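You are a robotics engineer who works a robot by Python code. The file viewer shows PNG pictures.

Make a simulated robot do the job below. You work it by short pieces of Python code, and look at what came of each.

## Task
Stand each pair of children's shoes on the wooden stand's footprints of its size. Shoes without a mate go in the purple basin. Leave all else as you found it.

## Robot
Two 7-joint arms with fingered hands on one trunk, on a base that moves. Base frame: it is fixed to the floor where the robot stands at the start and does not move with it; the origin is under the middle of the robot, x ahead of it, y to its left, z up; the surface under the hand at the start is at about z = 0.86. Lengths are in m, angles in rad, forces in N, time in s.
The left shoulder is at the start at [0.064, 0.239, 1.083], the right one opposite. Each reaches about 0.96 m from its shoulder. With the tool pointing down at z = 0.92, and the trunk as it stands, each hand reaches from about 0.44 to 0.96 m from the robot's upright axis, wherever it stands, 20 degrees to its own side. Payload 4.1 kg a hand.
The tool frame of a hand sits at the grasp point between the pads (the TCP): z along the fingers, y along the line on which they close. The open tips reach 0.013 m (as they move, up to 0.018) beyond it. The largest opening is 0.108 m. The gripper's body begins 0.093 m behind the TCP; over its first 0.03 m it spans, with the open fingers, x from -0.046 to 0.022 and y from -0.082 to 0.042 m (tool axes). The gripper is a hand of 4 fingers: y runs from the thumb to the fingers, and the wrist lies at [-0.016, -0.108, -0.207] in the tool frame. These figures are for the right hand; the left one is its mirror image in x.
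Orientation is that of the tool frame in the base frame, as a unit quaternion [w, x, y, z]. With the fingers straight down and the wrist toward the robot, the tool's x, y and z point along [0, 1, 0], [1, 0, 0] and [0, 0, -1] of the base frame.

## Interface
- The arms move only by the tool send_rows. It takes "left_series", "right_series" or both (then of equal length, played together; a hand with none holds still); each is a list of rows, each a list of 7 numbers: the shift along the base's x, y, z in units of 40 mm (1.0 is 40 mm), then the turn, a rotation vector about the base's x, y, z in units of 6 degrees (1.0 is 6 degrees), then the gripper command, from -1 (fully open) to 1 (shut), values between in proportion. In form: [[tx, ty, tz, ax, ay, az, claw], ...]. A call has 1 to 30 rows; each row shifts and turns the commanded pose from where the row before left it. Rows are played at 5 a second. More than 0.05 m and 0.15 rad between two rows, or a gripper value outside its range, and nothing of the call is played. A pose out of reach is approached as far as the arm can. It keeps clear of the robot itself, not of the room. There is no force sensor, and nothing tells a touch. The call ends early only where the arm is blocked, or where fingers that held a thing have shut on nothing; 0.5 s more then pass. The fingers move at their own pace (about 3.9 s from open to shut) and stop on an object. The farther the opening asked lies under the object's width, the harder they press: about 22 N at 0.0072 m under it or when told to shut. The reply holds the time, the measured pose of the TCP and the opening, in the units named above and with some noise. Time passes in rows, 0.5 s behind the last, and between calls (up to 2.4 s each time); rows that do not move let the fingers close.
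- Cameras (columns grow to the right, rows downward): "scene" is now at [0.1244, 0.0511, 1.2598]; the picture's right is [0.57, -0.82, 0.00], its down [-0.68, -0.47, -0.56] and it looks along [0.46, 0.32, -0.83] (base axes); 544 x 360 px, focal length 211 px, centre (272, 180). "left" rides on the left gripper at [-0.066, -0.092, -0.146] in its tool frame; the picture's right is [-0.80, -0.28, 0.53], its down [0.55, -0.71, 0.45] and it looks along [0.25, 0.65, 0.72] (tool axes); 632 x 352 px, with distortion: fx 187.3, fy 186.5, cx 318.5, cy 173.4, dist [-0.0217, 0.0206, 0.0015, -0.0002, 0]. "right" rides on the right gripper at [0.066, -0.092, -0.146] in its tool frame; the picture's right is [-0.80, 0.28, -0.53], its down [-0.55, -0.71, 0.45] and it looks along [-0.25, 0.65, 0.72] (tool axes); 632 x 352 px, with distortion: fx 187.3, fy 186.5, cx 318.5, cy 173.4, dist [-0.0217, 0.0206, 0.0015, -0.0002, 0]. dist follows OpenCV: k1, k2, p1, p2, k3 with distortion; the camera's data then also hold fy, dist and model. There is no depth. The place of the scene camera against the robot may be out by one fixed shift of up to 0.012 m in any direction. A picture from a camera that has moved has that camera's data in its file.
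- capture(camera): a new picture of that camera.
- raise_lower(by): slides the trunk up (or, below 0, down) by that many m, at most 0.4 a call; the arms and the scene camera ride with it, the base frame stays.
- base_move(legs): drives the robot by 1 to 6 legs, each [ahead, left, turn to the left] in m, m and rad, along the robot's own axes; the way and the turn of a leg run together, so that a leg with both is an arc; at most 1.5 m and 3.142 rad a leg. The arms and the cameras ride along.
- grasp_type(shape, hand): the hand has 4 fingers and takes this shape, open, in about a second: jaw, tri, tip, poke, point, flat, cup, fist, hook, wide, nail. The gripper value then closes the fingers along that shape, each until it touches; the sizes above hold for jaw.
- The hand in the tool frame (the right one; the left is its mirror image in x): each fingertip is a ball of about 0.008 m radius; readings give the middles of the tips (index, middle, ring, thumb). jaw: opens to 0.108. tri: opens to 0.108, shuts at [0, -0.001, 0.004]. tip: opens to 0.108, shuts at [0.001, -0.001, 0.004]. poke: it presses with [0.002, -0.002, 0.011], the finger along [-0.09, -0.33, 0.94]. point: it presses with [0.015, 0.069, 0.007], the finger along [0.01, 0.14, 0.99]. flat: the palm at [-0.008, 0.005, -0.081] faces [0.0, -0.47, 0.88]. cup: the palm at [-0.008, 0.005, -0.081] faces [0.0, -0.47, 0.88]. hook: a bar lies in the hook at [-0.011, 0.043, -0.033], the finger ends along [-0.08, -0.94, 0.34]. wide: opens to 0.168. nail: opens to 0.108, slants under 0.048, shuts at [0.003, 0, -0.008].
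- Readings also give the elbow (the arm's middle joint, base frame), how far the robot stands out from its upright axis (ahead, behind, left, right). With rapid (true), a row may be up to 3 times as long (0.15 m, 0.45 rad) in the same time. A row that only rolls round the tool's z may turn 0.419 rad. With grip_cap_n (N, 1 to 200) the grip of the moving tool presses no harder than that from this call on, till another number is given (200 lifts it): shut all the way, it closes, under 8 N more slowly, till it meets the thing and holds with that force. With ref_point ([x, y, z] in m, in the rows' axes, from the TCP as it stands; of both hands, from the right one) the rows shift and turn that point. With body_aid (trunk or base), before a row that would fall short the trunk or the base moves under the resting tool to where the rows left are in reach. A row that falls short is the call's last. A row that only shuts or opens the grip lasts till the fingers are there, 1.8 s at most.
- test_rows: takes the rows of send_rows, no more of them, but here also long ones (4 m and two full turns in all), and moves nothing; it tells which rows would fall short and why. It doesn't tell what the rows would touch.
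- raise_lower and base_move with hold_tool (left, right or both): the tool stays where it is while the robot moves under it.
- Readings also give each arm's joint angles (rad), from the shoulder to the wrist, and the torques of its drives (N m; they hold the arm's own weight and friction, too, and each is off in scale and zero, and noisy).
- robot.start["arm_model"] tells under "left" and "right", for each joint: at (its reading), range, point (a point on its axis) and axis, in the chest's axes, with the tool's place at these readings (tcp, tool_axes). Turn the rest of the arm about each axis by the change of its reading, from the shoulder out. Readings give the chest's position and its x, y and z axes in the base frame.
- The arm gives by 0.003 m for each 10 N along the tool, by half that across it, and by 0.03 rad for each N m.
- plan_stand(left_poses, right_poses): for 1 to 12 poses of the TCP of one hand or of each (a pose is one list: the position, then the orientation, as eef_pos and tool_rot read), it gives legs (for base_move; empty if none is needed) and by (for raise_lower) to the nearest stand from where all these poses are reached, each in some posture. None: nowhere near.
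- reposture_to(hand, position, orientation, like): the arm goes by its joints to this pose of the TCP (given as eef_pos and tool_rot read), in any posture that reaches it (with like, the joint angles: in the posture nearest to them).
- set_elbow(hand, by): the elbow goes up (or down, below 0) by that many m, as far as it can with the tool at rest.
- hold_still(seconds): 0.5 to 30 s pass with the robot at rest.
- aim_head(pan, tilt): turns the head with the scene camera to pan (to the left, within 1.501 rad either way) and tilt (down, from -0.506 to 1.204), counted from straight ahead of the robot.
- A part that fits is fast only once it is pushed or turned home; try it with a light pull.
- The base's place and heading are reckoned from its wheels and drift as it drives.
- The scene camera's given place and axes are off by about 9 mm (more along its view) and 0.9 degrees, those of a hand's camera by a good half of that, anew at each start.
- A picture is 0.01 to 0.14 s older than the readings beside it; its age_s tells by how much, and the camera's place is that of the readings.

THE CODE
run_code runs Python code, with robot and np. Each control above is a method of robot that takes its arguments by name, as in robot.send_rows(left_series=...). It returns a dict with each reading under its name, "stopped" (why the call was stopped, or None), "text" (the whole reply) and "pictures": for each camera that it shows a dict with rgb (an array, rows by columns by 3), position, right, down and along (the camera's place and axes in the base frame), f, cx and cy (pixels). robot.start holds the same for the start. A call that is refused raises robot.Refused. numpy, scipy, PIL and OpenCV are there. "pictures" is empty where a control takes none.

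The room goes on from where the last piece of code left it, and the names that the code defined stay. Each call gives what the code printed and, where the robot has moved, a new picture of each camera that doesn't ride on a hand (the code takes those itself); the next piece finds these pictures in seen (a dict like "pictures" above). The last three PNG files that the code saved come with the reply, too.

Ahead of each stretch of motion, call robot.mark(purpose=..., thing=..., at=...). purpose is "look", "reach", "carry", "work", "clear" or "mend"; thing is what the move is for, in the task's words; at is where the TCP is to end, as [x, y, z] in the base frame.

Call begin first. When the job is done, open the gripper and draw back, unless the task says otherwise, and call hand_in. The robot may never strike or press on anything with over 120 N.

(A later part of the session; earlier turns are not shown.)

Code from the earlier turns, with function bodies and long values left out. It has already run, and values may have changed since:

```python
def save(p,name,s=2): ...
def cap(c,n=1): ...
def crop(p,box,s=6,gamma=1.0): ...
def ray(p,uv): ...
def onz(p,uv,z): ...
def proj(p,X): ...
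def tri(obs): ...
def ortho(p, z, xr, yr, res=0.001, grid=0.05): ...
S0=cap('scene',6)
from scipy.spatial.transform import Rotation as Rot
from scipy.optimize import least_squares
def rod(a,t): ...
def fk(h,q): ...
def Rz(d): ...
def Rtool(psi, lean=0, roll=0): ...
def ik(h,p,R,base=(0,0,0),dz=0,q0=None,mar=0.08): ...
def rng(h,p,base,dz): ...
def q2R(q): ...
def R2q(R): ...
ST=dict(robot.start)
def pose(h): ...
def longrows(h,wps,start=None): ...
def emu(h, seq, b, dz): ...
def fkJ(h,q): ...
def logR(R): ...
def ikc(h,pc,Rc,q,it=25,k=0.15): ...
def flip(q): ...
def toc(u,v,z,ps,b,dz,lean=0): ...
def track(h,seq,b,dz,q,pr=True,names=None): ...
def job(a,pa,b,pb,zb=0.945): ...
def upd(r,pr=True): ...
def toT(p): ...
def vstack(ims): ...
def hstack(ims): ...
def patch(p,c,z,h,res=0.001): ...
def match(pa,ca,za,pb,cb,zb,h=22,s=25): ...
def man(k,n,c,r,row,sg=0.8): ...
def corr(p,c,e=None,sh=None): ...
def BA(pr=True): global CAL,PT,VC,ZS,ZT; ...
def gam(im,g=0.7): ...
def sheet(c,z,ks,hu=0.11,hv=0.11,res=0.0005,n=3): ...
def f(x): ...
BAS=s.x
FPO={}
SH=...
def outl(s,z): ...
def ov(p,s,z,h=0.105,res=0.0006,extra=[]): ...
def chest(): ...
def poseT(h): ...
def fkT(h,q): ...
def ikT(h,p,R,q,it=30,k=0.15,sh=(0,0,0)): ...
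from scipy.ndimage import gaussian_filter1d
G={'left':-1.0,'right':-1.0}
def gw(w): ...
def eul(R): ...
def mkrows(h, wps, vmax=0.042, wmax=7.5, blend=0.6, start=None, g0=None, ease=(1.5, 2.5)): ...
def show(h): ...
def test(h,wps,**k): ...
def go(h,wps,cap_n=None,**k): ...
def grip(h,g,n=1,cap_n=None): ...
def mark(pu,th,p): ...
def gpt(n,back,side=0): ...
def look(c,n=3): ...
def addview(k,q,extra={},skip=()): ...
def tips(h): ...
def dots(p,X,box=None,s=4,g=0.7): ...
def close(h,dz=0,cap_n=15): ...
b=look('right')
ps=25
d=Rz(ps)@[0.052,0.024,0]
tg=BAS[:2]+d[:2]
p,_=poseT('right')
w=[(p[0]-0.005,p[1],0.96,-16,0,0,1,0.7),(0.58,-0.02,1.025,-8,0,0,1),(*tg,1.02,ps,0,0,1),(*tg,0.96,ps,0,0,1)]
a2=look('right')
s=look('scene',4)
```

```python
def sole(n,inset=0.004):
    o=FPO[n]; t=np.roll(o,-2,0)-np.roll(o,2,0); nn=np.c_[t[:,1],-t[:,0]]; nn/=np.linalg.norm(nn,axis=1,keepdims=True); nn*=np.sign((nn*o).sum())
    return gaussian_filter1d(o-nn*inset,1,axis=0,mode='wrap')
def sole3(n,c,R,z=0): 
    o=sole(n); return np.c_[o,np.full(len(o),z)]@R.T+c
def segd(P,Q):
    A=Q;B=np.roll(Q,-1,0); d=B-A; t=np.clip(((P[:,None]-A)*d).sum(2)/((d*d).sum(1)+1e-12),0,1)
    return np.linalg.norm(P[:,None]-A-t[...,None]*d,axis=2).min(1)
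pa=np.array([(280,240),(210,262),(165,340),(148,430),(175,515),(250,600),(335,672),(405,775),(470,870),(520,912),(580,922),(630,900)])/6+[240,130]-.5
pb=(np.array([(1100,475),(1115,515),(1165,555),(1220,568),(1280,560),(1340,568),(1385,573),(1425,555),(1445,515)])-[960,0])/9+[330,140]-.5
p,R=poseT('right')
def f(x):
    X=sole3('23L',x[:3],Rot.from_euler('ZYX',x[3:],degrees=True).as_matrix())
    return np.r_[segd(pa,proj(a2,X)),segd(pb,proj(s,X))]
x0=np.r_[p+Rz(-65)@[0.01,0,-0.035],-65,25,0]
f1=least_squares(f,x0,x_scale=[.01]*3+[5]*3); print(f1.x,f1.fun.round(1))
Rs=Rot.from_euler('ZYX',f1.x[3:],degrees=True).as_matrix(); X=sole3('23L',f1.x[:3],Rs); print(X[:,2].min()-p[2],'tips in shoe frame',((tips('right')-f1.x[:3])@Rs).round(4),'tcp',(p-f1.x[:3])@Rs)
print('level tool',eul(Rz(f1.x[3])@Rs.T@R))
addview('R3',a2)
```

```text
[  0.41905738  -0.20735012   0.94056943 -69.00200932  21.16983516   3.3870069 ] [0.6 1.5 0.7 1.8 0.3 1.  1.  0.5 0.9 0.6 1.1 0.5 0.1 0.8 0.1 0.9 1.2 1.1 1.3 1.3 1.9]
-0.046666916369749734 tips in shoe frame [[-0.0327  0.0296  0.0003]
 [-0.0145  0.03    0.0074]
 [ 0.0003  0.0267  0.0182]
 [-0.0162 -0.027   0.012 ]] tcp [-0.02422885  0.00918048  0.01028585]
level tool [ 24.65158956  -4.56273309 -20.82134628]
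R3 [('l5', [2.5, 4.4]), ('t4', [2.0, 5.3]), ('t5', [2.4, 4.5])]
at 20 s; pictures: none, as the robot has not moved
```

```python
w=[(0.424,-0.188,0.92,25,-2,-17,1),(0.426,-0.188,0.888,25,-2,-18,1,0.4)]
if test('right',w):
    go('right',w); print(ST['right_fingertips'])
    a=look('right'); i1=dots(a,tips('right'),(220,110,420,310),4)
    mark('clear','yellow size 23 shoe in the basin',[0.426,-0.188,1.0])
    grip('right',gw(0.066))
    a=look('right'); hstack([i1,dots(a,tips('right'),(220,110,420,310),4)]).save('a.png')
BA()
```

```text
every row is in reach
7 rows right t 21.5 stop None [ 0.4251 -0.187   0.8935] [ 25.   -1.3 -18.6] w 0.0379 q [0.915, 1.157, -1.723, 2.182, 0.065, -1.072, 1.316] elb [ 0.2  -0.47  1.24] chz 1.3216
[[0.0095, 0.0198, 0.0038], [-0.0098, 0.0183, 0.0032], [-0.0272, 0.0152, 0.0005], [-0.0036, -0.039, 0.0029]]
right t 23.8 stop None [ 0.4256 -0.1876  0.89  ] [ 25.   -1.7 -17.9] w 0.0663 q [0.911, 1.157, -1.723, 2.176, 0.07, -1.059, 1.316] elb [ 0.2  -0.47  1.25] chz 1.3224
[[0.008, 0.0386, 0.0043], [-0.0106, 0.0396, 0.0038], [-0.0269, 0.0411, 0.0002], [-0.005, -0.043, 0.0031]]
rms 0.7883420565194479 ZS,ZT 0.914882558830363 0.8655759305124664 [0.0026665  0.00365595] pt sd [0.00203521 0.00203379 0.00268137]
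{'S': array([-0.0015,  0.0016, -0.002 , -0.0086, -0.0124,  0.0149]), 'L': array([ 0.0011,  0.002 ,  0.0031, -0.0047, -0.0055,  0.0009]), 'R': array([ 0.0016,  0.0004, -0.0042, -0.0024,  0.0017, -0.0011]), 'sh': array([-0.0004,  0.0025, -0.0004]), 'e': {0: array([ 0.00014164, -0.00141255,  0.00079352])}}
at 24 s; pictures: scene, a.png
```

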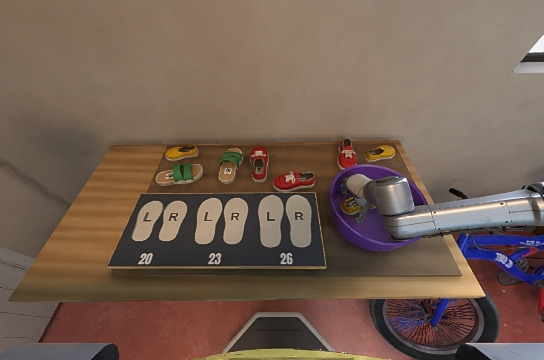

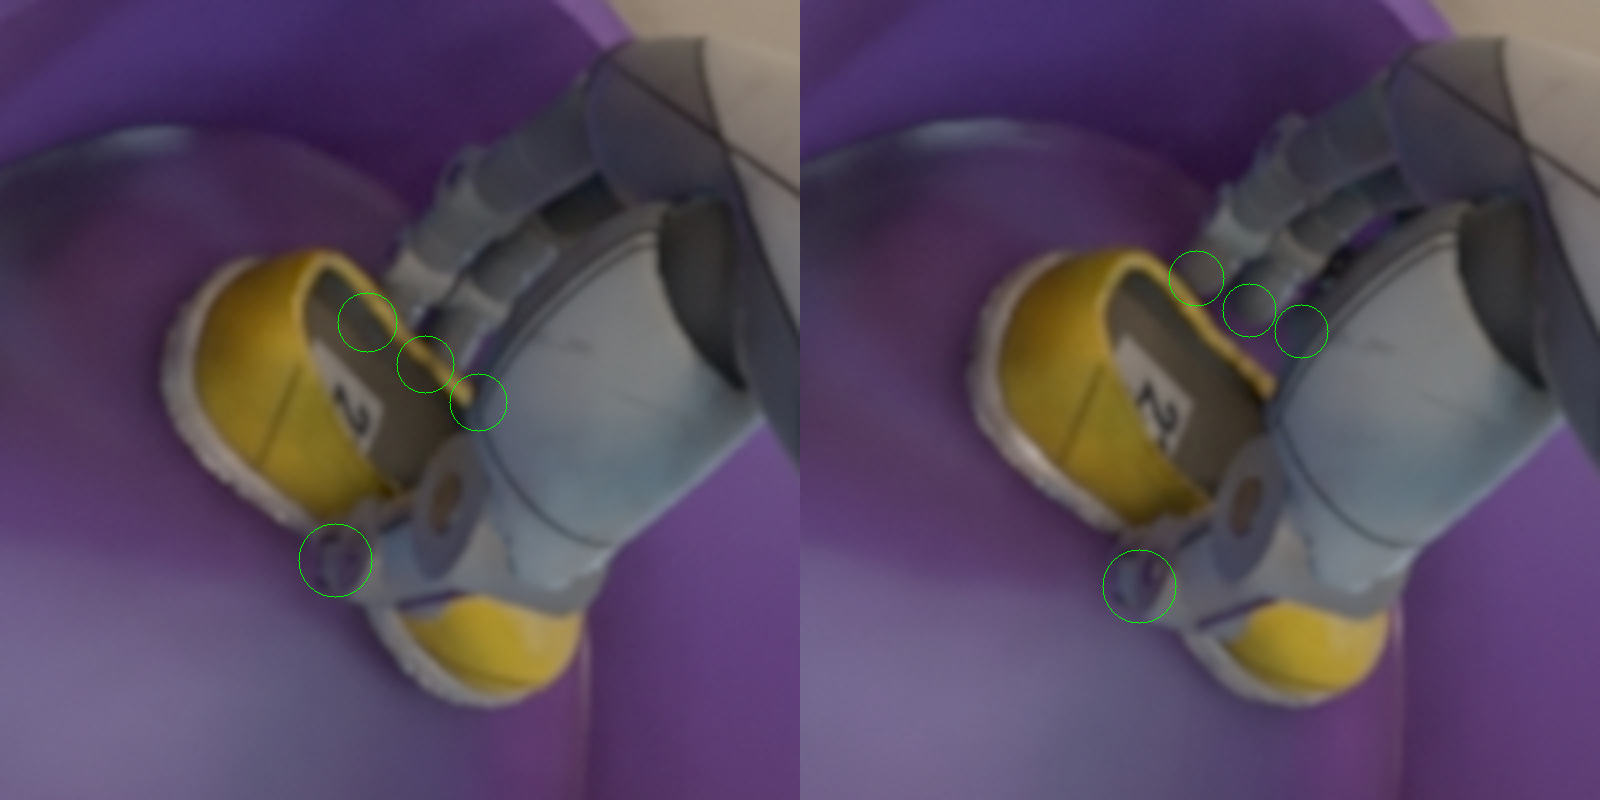

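```python
print(PT['G2lab'],PT['R2knot'],PT['l5'],PT['l0'],PT['G1lab'])
g=gpt('R1',0.012,-0.001); o=gw(0.086); o0=G['right']
w=[(0.424,-0.185,1.0,27,0,-12,o0,0.8),(0.50,-0.05,1.02,55,0,0,o),(*g,0.99,92,0,5,o),(*g,0.945,92,0,5,o)]
if test('right',w+[(*g,ZT+0.016,92,0,5,o)]):
    mark('reach','red size 26 shoe without a mate',[*g,ZT+0.016])
    go('right',w); print(ST['right_fingertips'])
    a=look('right'); s=look('scene'); addview('R4',a,{'G2lab':'L0'})
    dots(a,tips('right'),None,2).save('a.png')
    hstack([ov(q,SH['R1'],ZT+0.005,res=0.0004) for q in (a,VC['R2'],VC['S1'])]).save('b.png')
```

```text
[0.56510779 0.26215977 0.88839825] [0.51205415 0.02176023 0.91640185] [0.35454498 0.00649194 0.91485315] [0.35459923 0.48234403 0.91487301] [0.54100157 0.48204105 0.89168679]
every row is in reach
16 rows right t 27.4 stop None [0.5997 0.1414 0.9437] [92.  -0.3  5. ] w 0.0865 q [1.377, 0.305, -1.419, 0.915, 2.098, -0.956, -0.949] elb [ 0.37 -0.15  1.26] chz 1.322
[[0.0094, 0.0496, 0.0044], [-0.0103, 0.0498, 0.0039], [-0.0269, 0.0509, 0.0011], [-0.005, -0.0503, 0.0035]]
R4 [('l0', [0.9, -1.7]), ('l2', [1.0, 0.8]), ('l3', [1.3, 1.8]), ('t0', [-0.1, -1.9]), ('t1', [-0.0, -0.7]), ('t2', [-0.4, 1.2]), ('t3', [0.1, 1.6]), ('t4', [-0.2, 2.8]), ('G2lab', [-1.5, 2.0])]
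at 27 s; pictures: scene, a.png, b.png
```

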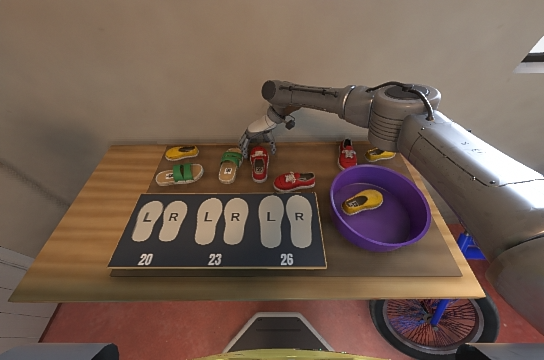

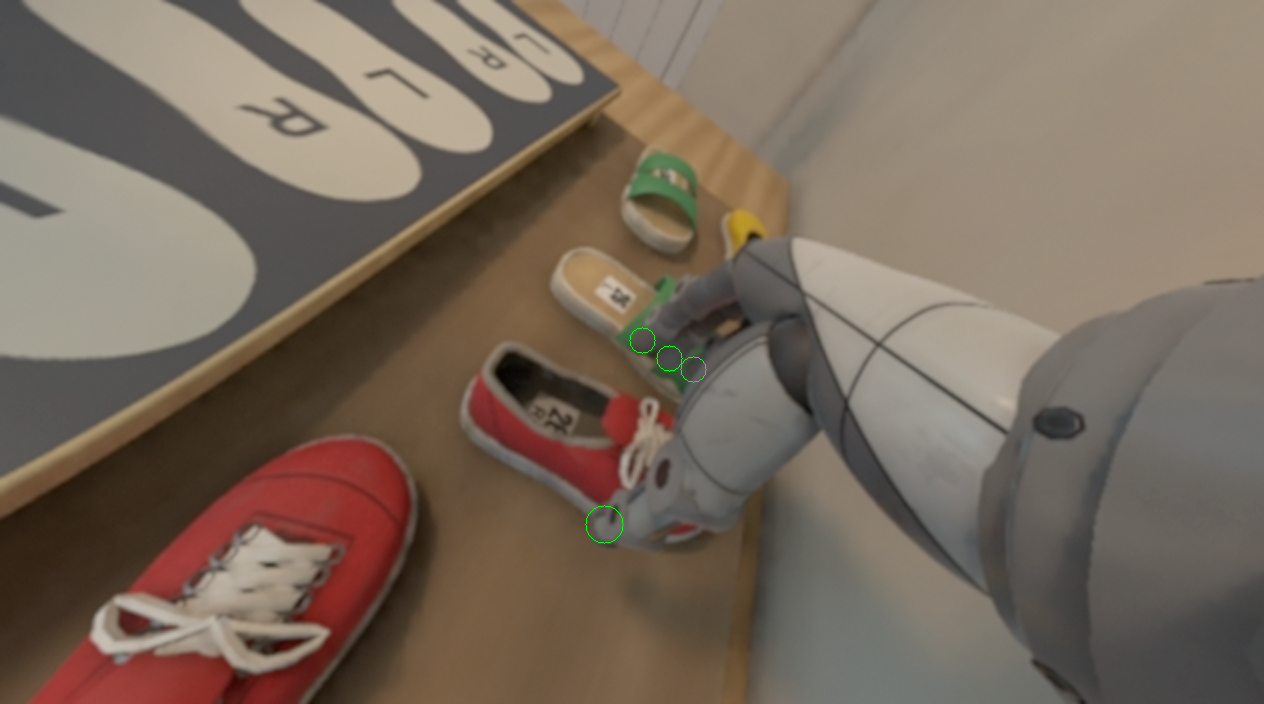

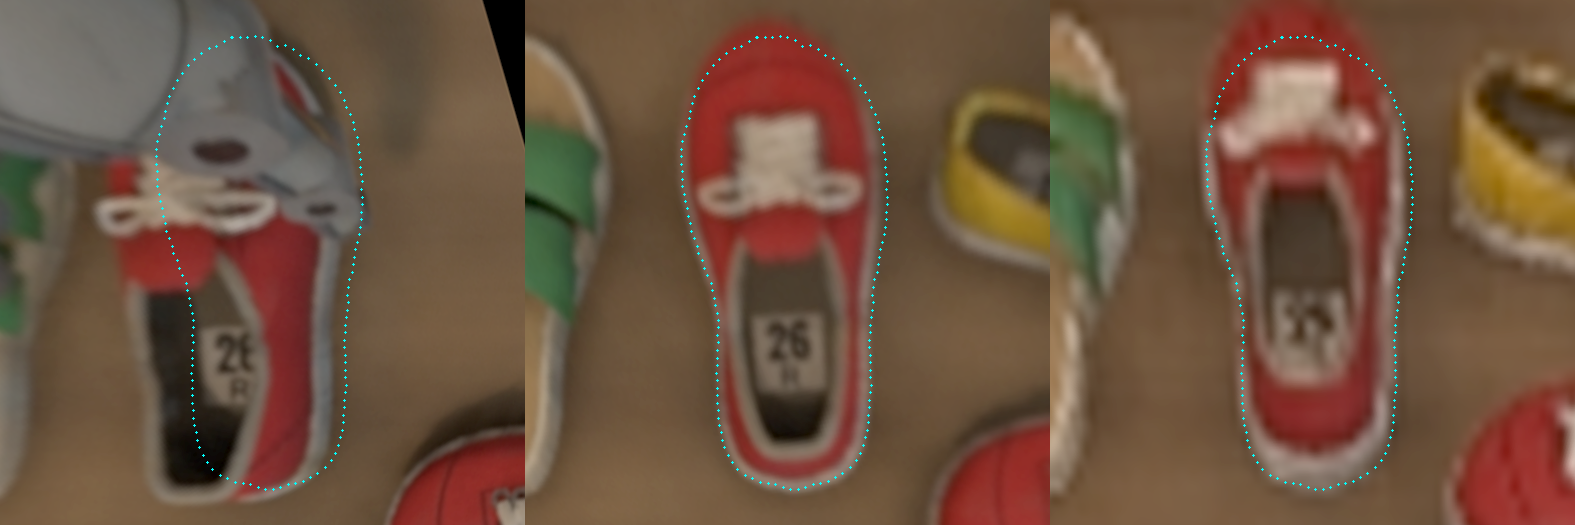

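```python
BA(); print(PT['G2lab'],PT['R2knot'],PT['l5'],PT['l0'],PT['G1lab'])
sheet((0.6,0.15),ZT,['R2','R3','R4','S0','L0','L1'],0.1,0.08,0.0003).save('a.png')
sheet((0.61,0.47),ZT,['R4','L0','R1'],0.15,0.12,0.0005).save('b.png')
```

```text
rms 0.7643988592622272 ZS,ZT 0.9146188317385082 0.865344152416385 [0.00256202 0.00358914] pt sd [0.00121924 0.0010852  0.00257772]
{'S': array([-0.0016,  0.0019, -0.0025, -0.0088, -0.0128,  0.0145]), 'L': array([ 0.0009,  0.0032,  0.002 , -0.0055, -0.0059,  0.0012]), 'R': array([ 0.001 ,  0.0013, -0.0062, -0.0015,  0.0018, -0.0007]), 'sh': array([-0.0014,  0.0032, -0.0006]), 'e': {0: array([-0.00009315, -0.00138492,  0.00079948])}}
[0.56346698 0.26342349 0.88842008] [0.51038456 0.02318411 0.91661128] [0.35289053 0.00733866 0.91459122] [0.35282923 0.48355462 0.91460982] [0.53933972 0.48342686 0.89172758]
at 27 s; pictures: a.png, b.png
```

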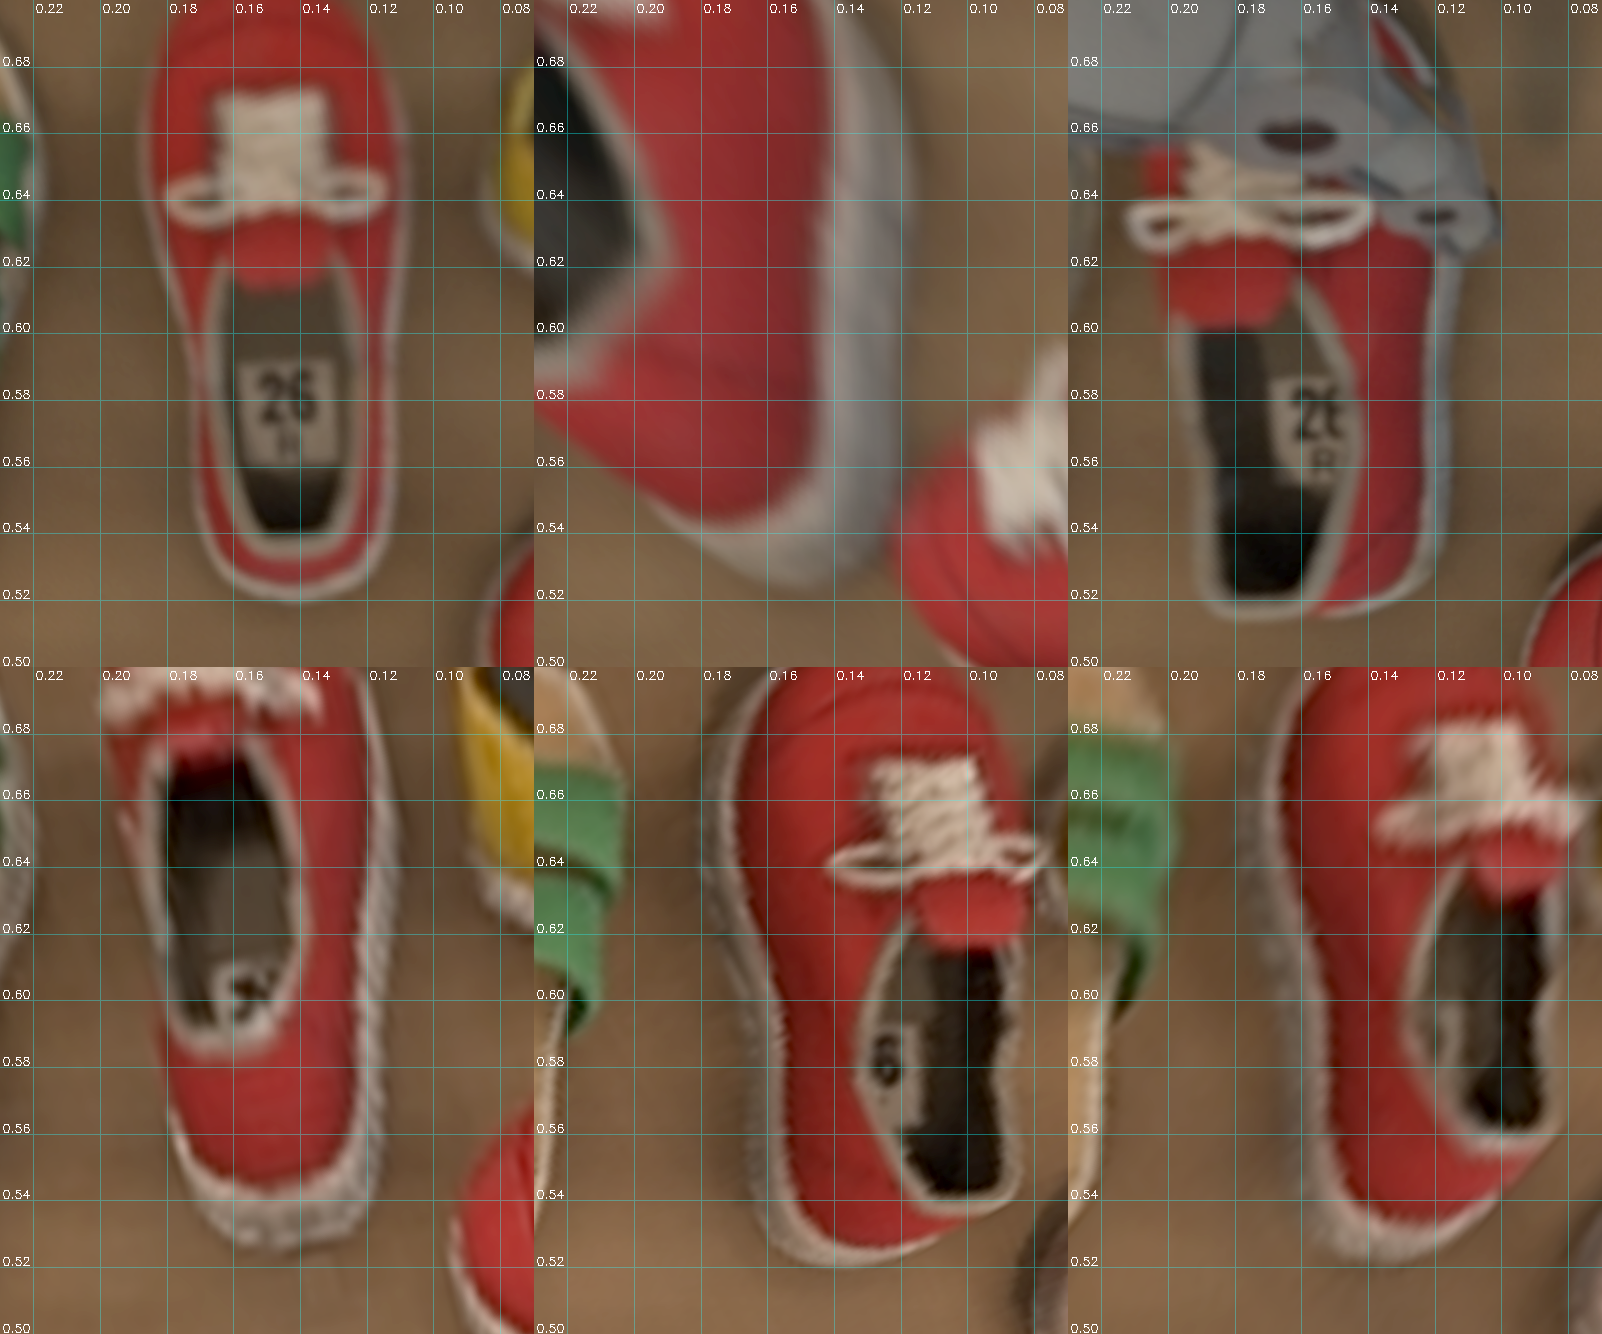

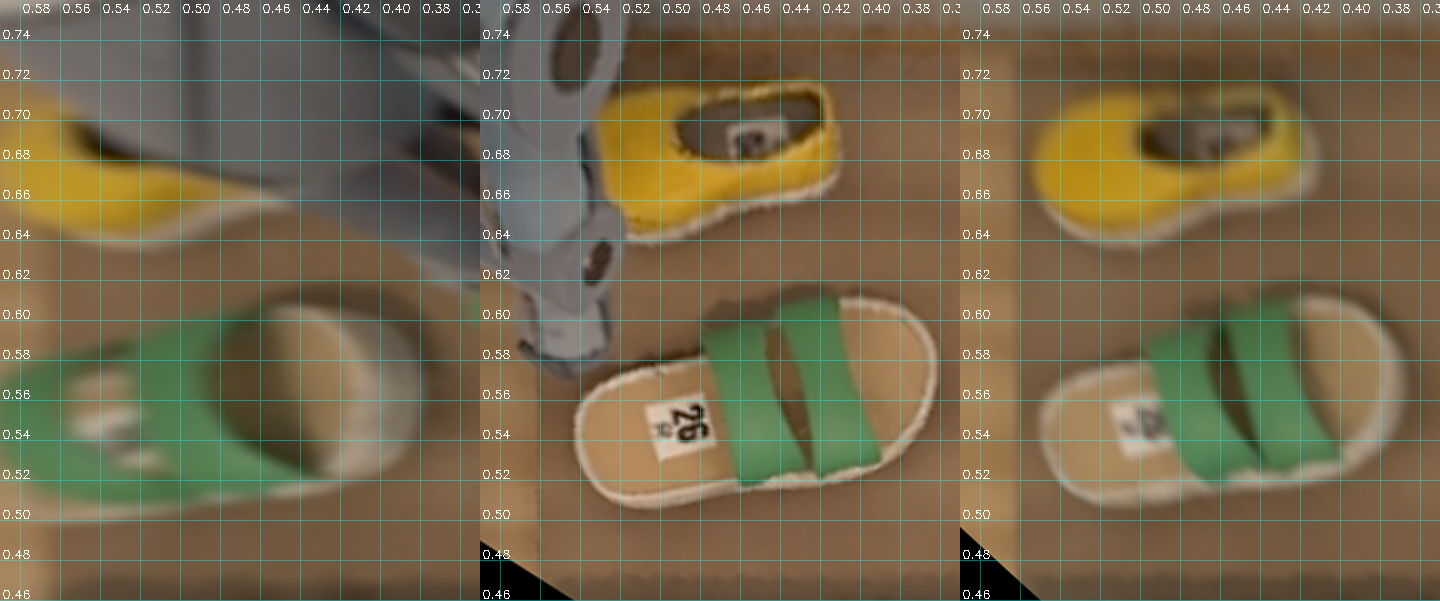

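```python
ZM=0.868
for n in SH: SH[n][1]-=0.004; SH[n][2]+=0.002
g=gpt('R1',0.010,-0.002); print(g)
go('right',[(*g,ZM+0.0155,92,0,5,G['right'],0.5)])
a=look('right'); i1=dots(a,tips('right'),(200,100,420,320),4)
grip('right',1.0,3,cap_n=15)
a=look('right'); hstack([i1,dots(a,tips('right'),(200,100,420,320),4)]).save('a.png')
s=look('scene'); dots(s,tips('right'),(210,100,310,200),9).save('b.png')
```

```text
[0.59807589 0.14265222]
5 rows right t 29.4 stop None [0.5994 0.1412 0.8823] [92.   0.2  5. ] w 0.0865 q [1.286, 0.19, -1.353, 0.709, 2.054, -0.984, -1.087] elb [ 0.35 -0.12  1.22] chz 1.322
right t 31.7 stop None [0.5995 0.1413 0.8823] [92.   0.1  5.1] w 0.0618 q [1.286, 0.19, -1.354, 0.707, 2.054, -0.984, -1.086] elb [ 0.36 -0.12  1.22] chz 1.322
[[0.0087, 0.0377, 0.0036], [-0.009, 0.0409, 0.0036], [-0.027, 0.0444, 0.0009], [-0.0039, -0.0382, 0.0028]]
at 32 s; pictures: scene, a.png, b.png
```

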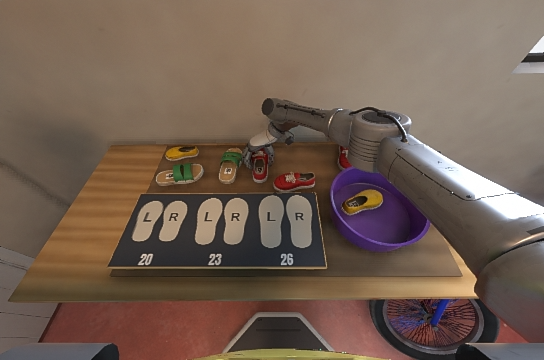

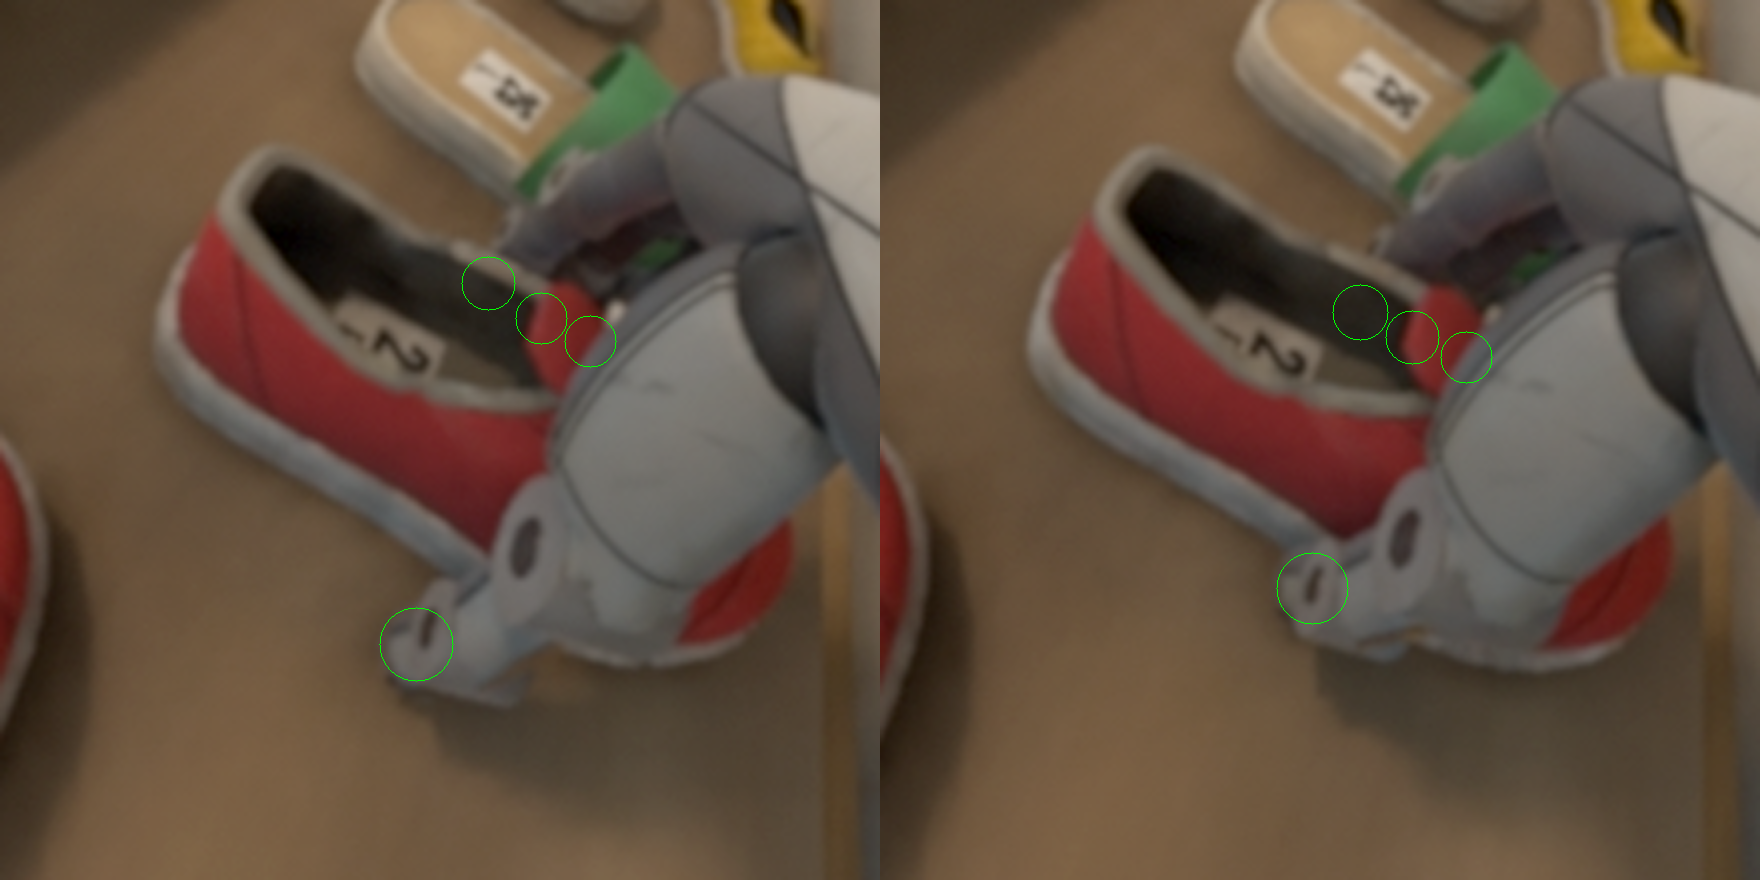

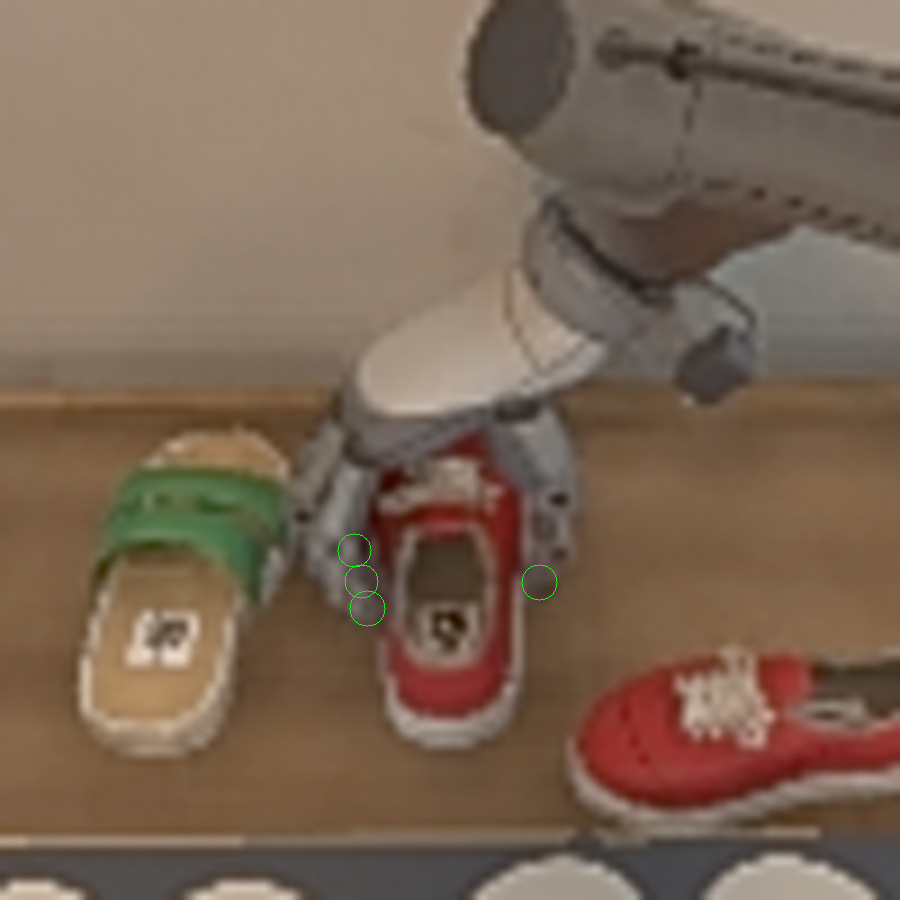

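```python
aR1=a
Rb=Rz(21); c=np.array([0.380,-0.229])
cy=c+(Rb@[0.046,0,0])[:2]; cr=c+(Rb@[-0.052,0,0])[:2]
ov(s,['23L',*cy,-69],0.876,0.2,0.0005,[['26R',*cr,-69]]).save('a.png'); print(cr)
```

```text
[ 0.33145382 -0.24763513]
at 32 s; pictures: a.png
```

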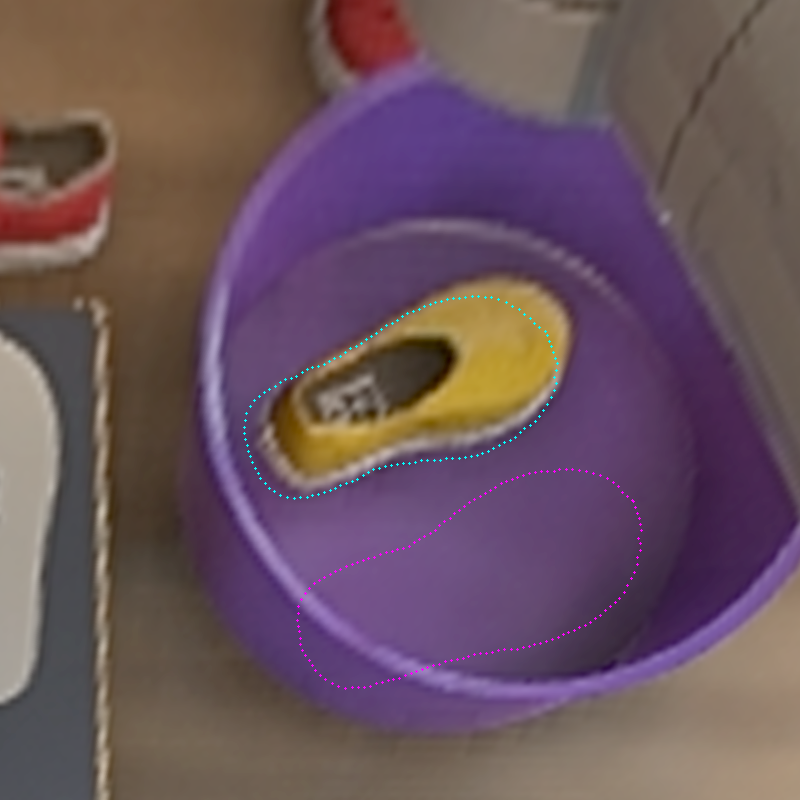

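```python
tg=np.array([0.338,-0.249])+(Rz(-68)@[-0.009,-0.002,0])[:2]
p,_=poseT('right')
w=[(p[0]-0.003,p[1],0.97,92,0,5,1,0.6),(0.55,0.08,1.025,82,0,5,1),(*tg,1.025,22,0,5,1),(*tg,0.95,22,0,5,1,0.8)]
if test('right',w+[(*tg,0.888,22,0,5,1)]):
    mark('carry','red size 26 shoe without a mate, to the purple basin',[*tg,0.888])
    go('right',w); print(ST['right_fingertips'])
    a=look('right'); hstack([crop(aR1,(200,100,420,320),4,0.7),dots(a,tips('right'),(200,100,420,320),4)]).save('a.png'); save(a,'b.png')
```

```text
every row is in reach
20 rows right t 37.0 stop None [ 0.3316 -0.2406  0.9508] [22.1 -0.1  5. ] w 0.0617 q [0.784, 1.607, -1.677, 2.353, -0.005, -0.511, 1.539] elb [ 0.08 -0.54  1.35] chz 1.3219
[[0.0087, 0.0377, 0.0036], [-0.009, 0.0409, 0.0036], [-0.027, 0.0446, -0.0002], [-0.0039, -0.0382, 0.0028]]
at 37 s; pictures: scene, a.png, b.png
```

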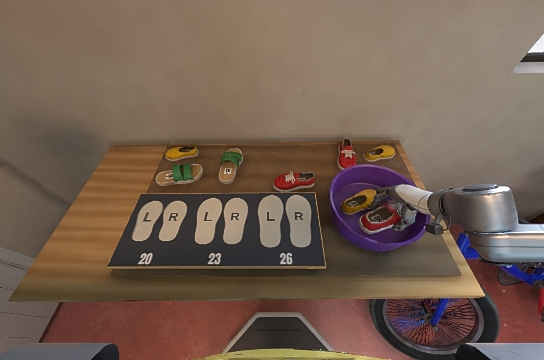

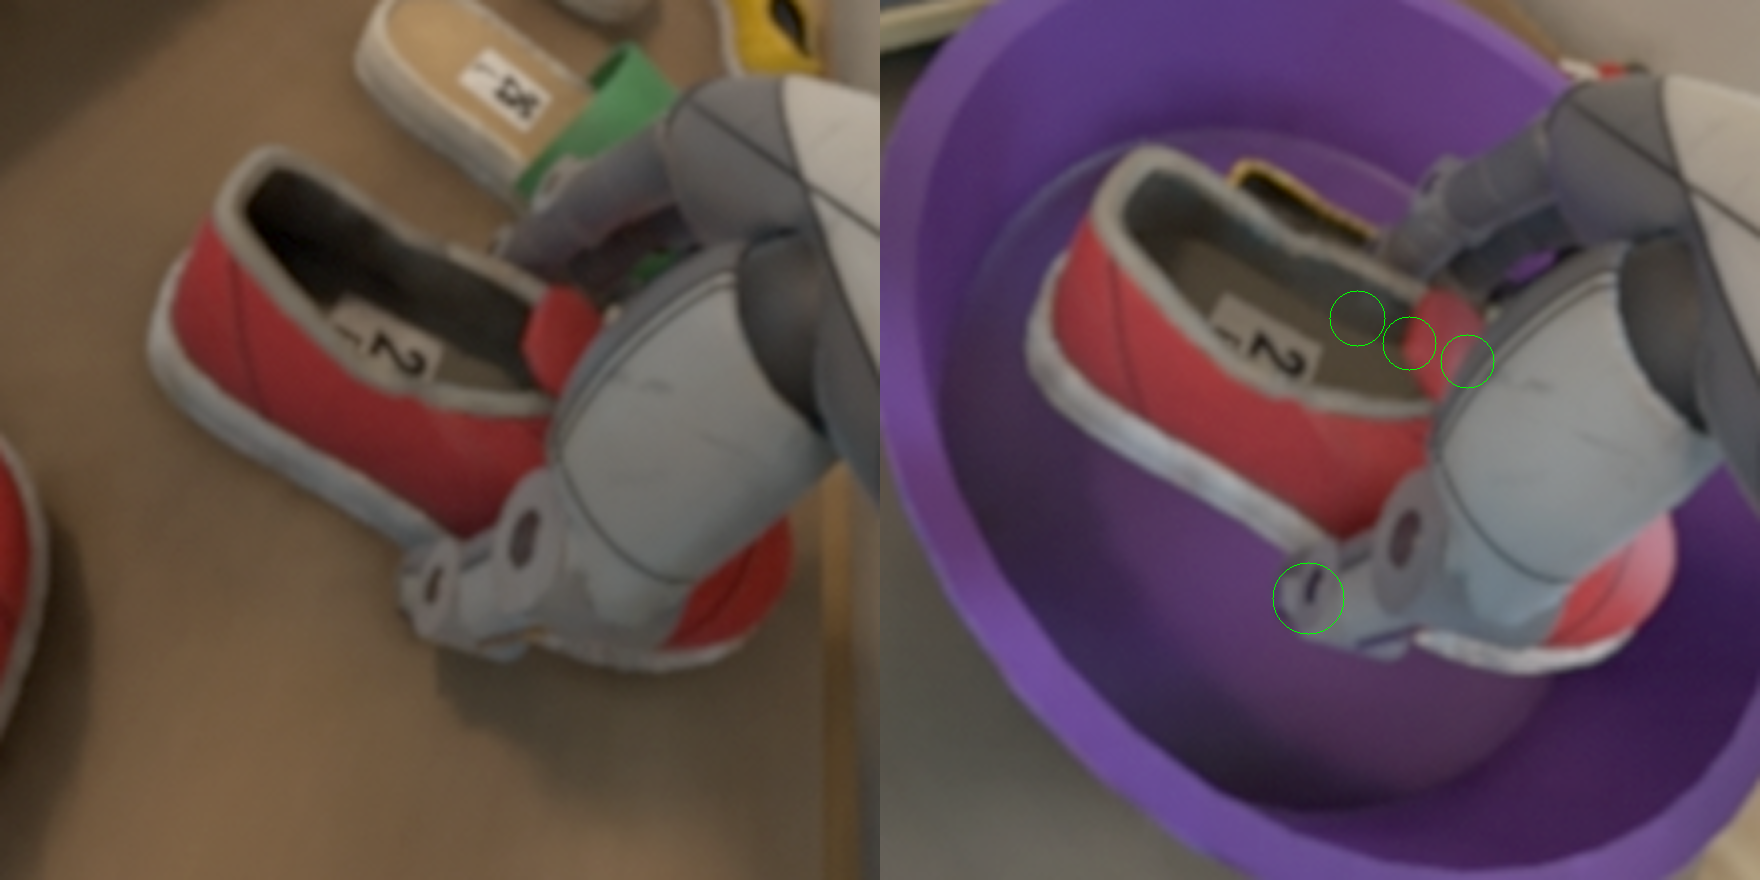

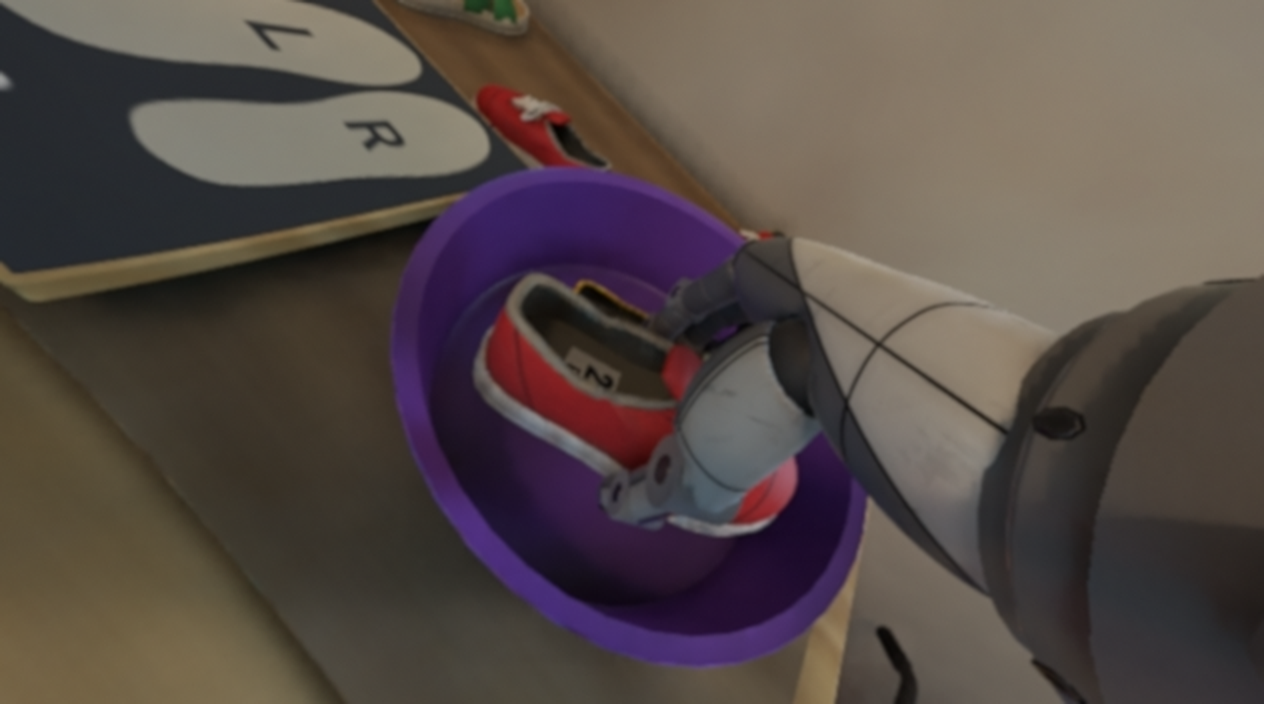

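```python
addview('R5',a)
go('right',[(*tg,0.888,22,0,5,1,0.45)])
a=look('right',1); i1=dots(a,tips('right'),(200,100,420,320),4)
mark('clear','red size 26 shoe in the basin',[*tg,1.0])
grip('right',gw(0.078))
a=look('right',1); hstack([i1,dots(a,tips('right'),(200,100,420,320),4)]).save('a.png')
BA(); print(PT['G2lab'],PT['R2knot'],PT['l5'],PT['l0'],PT['G1lab'])
g=gpt('R3',0.010,0.002); o=gw(0.084); o0=G['right']
w=[(*tg,1.0,22,0,5,o0,0.8),(0.48,-0.23,1.03,-25,0,8,o),(g[0]-0.02,g[1],1.01,-97,0,12,o),(*g,0.965,-97,0,12,o)]
test('right',w+[(*g,ZM+0.017,-97,0,12,o),(*g,1.0,-97,0,12,o),(0.5,0.0,1.03,0,0,12,o),(0.335,0.29,1.0,90,0,12,o),(0.335,0.29,0.93,90,0,12,o)])
```

```text
R5 [('l4', [2.8, 2.6]), ('l5', [2.9, 1.7]), ('t4', [3.0, 3.1]), ('t5', [3.1, 1.9]), ('h5', [2.7, 1.5])]
6 rows right t 38.7 stop None [ 0.3339 -0.2415  0.888 ] [22.1 -0.1  5. ] w 0.0612 q [0.632, 1.484, -1.607, 2.199, -0.148, -0.485, 1.613] elb [ 0.09 -0.53  1.29] chz 1.3219
right t 40.2 stop None [ 0.334  -0.2416  0.8884] [21.9 -0.1  5.1] w 0.0791 q [0.632, 1.485, -1.609, 2.201, -0.148, -0.487, 1.611] elb [ 0.09 -0.53  1.29] chz 1.322
[[0.0088, 0.0459, 0.0041], [-0.0103, 0.0473, 0.0049], [-0.0274, 0.0485, 0.0016], [-0.0053, -0.0462, 0.0038]]
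rms 0.7533772947751922 ZS,ZT 0.9151288453490576 0.8657309589244617 [0.00248574 0.00353488] pt sd [0.00116342 0.0010173  0.00250257]
{'S': array([-0.0015,  0.0015, -0.0019, -0.0096, -0.014 ,  0.0135]), 'L': array([ 0.0014,  0.0026,  0.0022, -0.006 , -0.006 ,  0.0007]), 'R': array([ 0.0009,  0.0013, -0.0061, -0.0012,  0.0019, -0.0014]), 'sh': array([-0.0005,  0.0026, -0.0004]), 'e': {0: array([-0.00005911, -0.00128206,  0.00105463])}}
[0.56334524 0.2632267  0.88893444] [0.51055903 0.02330583 0.91694899] [0.3535065  0.00731647 0.91511891] [0.35292448 0.48288969 0.91511394] [0.53914773 0.48287205 0.89210045]
every row is in reach
at 40 s; pictures: scene, a.png
```

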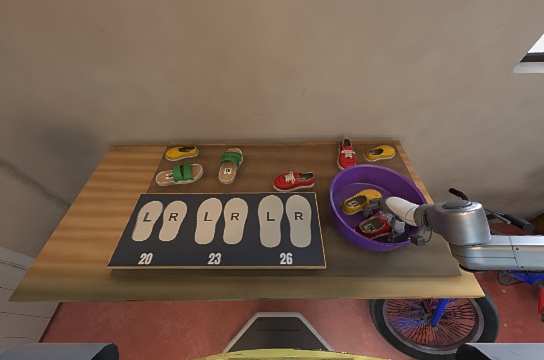

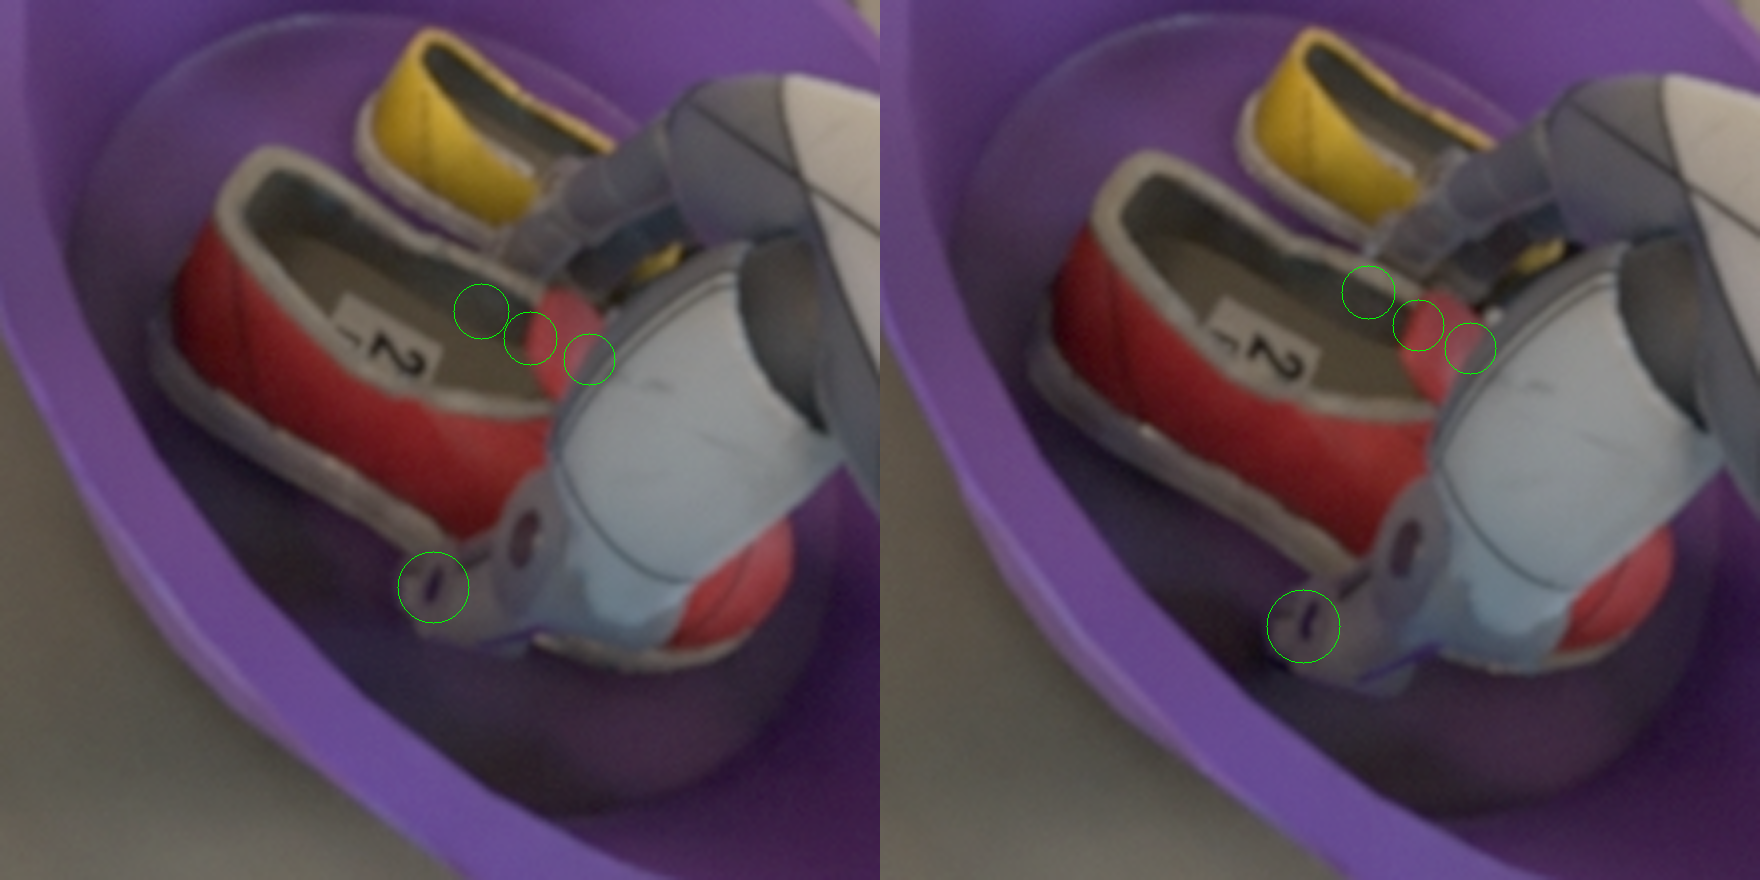

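```python
CMD={}
def go(h,wps,cap_n=None,**k):
    rows,Q=mkrows(h,wps,start=CMD.get(h),**k)
    for i in range(0,len(rows),30):
        a={h+'_series':rows[i:i+30]}
        if cap_n: a['grip_cap_n']=cap_n
        r=upd(robot.send_rows(**a),False)
        if r['stopped']: print(r['text']); break
    G[h]=rows[-1][6]; print(len(rows),'rows',end=' '); show(h)
    p,R=poseT(h); e=p-Q[-1,:3]
    if r['stopped'] or np.linalg.norm(e)>0.006: CMD.pop(h,None); print('OFF by',e.round(4)); return False
    CMD[h]=(Q[-1,:3]+0.3*e,Rtool(*Q[-1,3:6])); return True
mark('reach','red size 23 shoe at the wall',[*g,ZM+0.017])
go('right',w)
a=look('right'); dots(a,tips('right'),None,2).save('a.png')
hstack([ov(q,SH['R3'],ZM+0.003,res=0.0004) for q in (a,VC['R0'],VC['S1'])]).save('b.png')
u=proj(a,[*gpt('R3',0.03),ZM+0.015])[0].astype(int); crop(a,(u[0]-40,u[1]-40,u[0]+40,u[1]+40),10,0.5).save('c.png')
```

```text
23 rows right t 45.2 stop None [ 0.6556 -0.2127  0.9646] [-97.1   0.3  11.4] w 0.0849 q [1.223, 0.654, -1.45, 1.3, 0.972, -1.733, 2.71] elb [ 0.34 -0.3   1.24] chz 1.3209
at 45 s; pictures: scene, a.png, b.png, c.png
```

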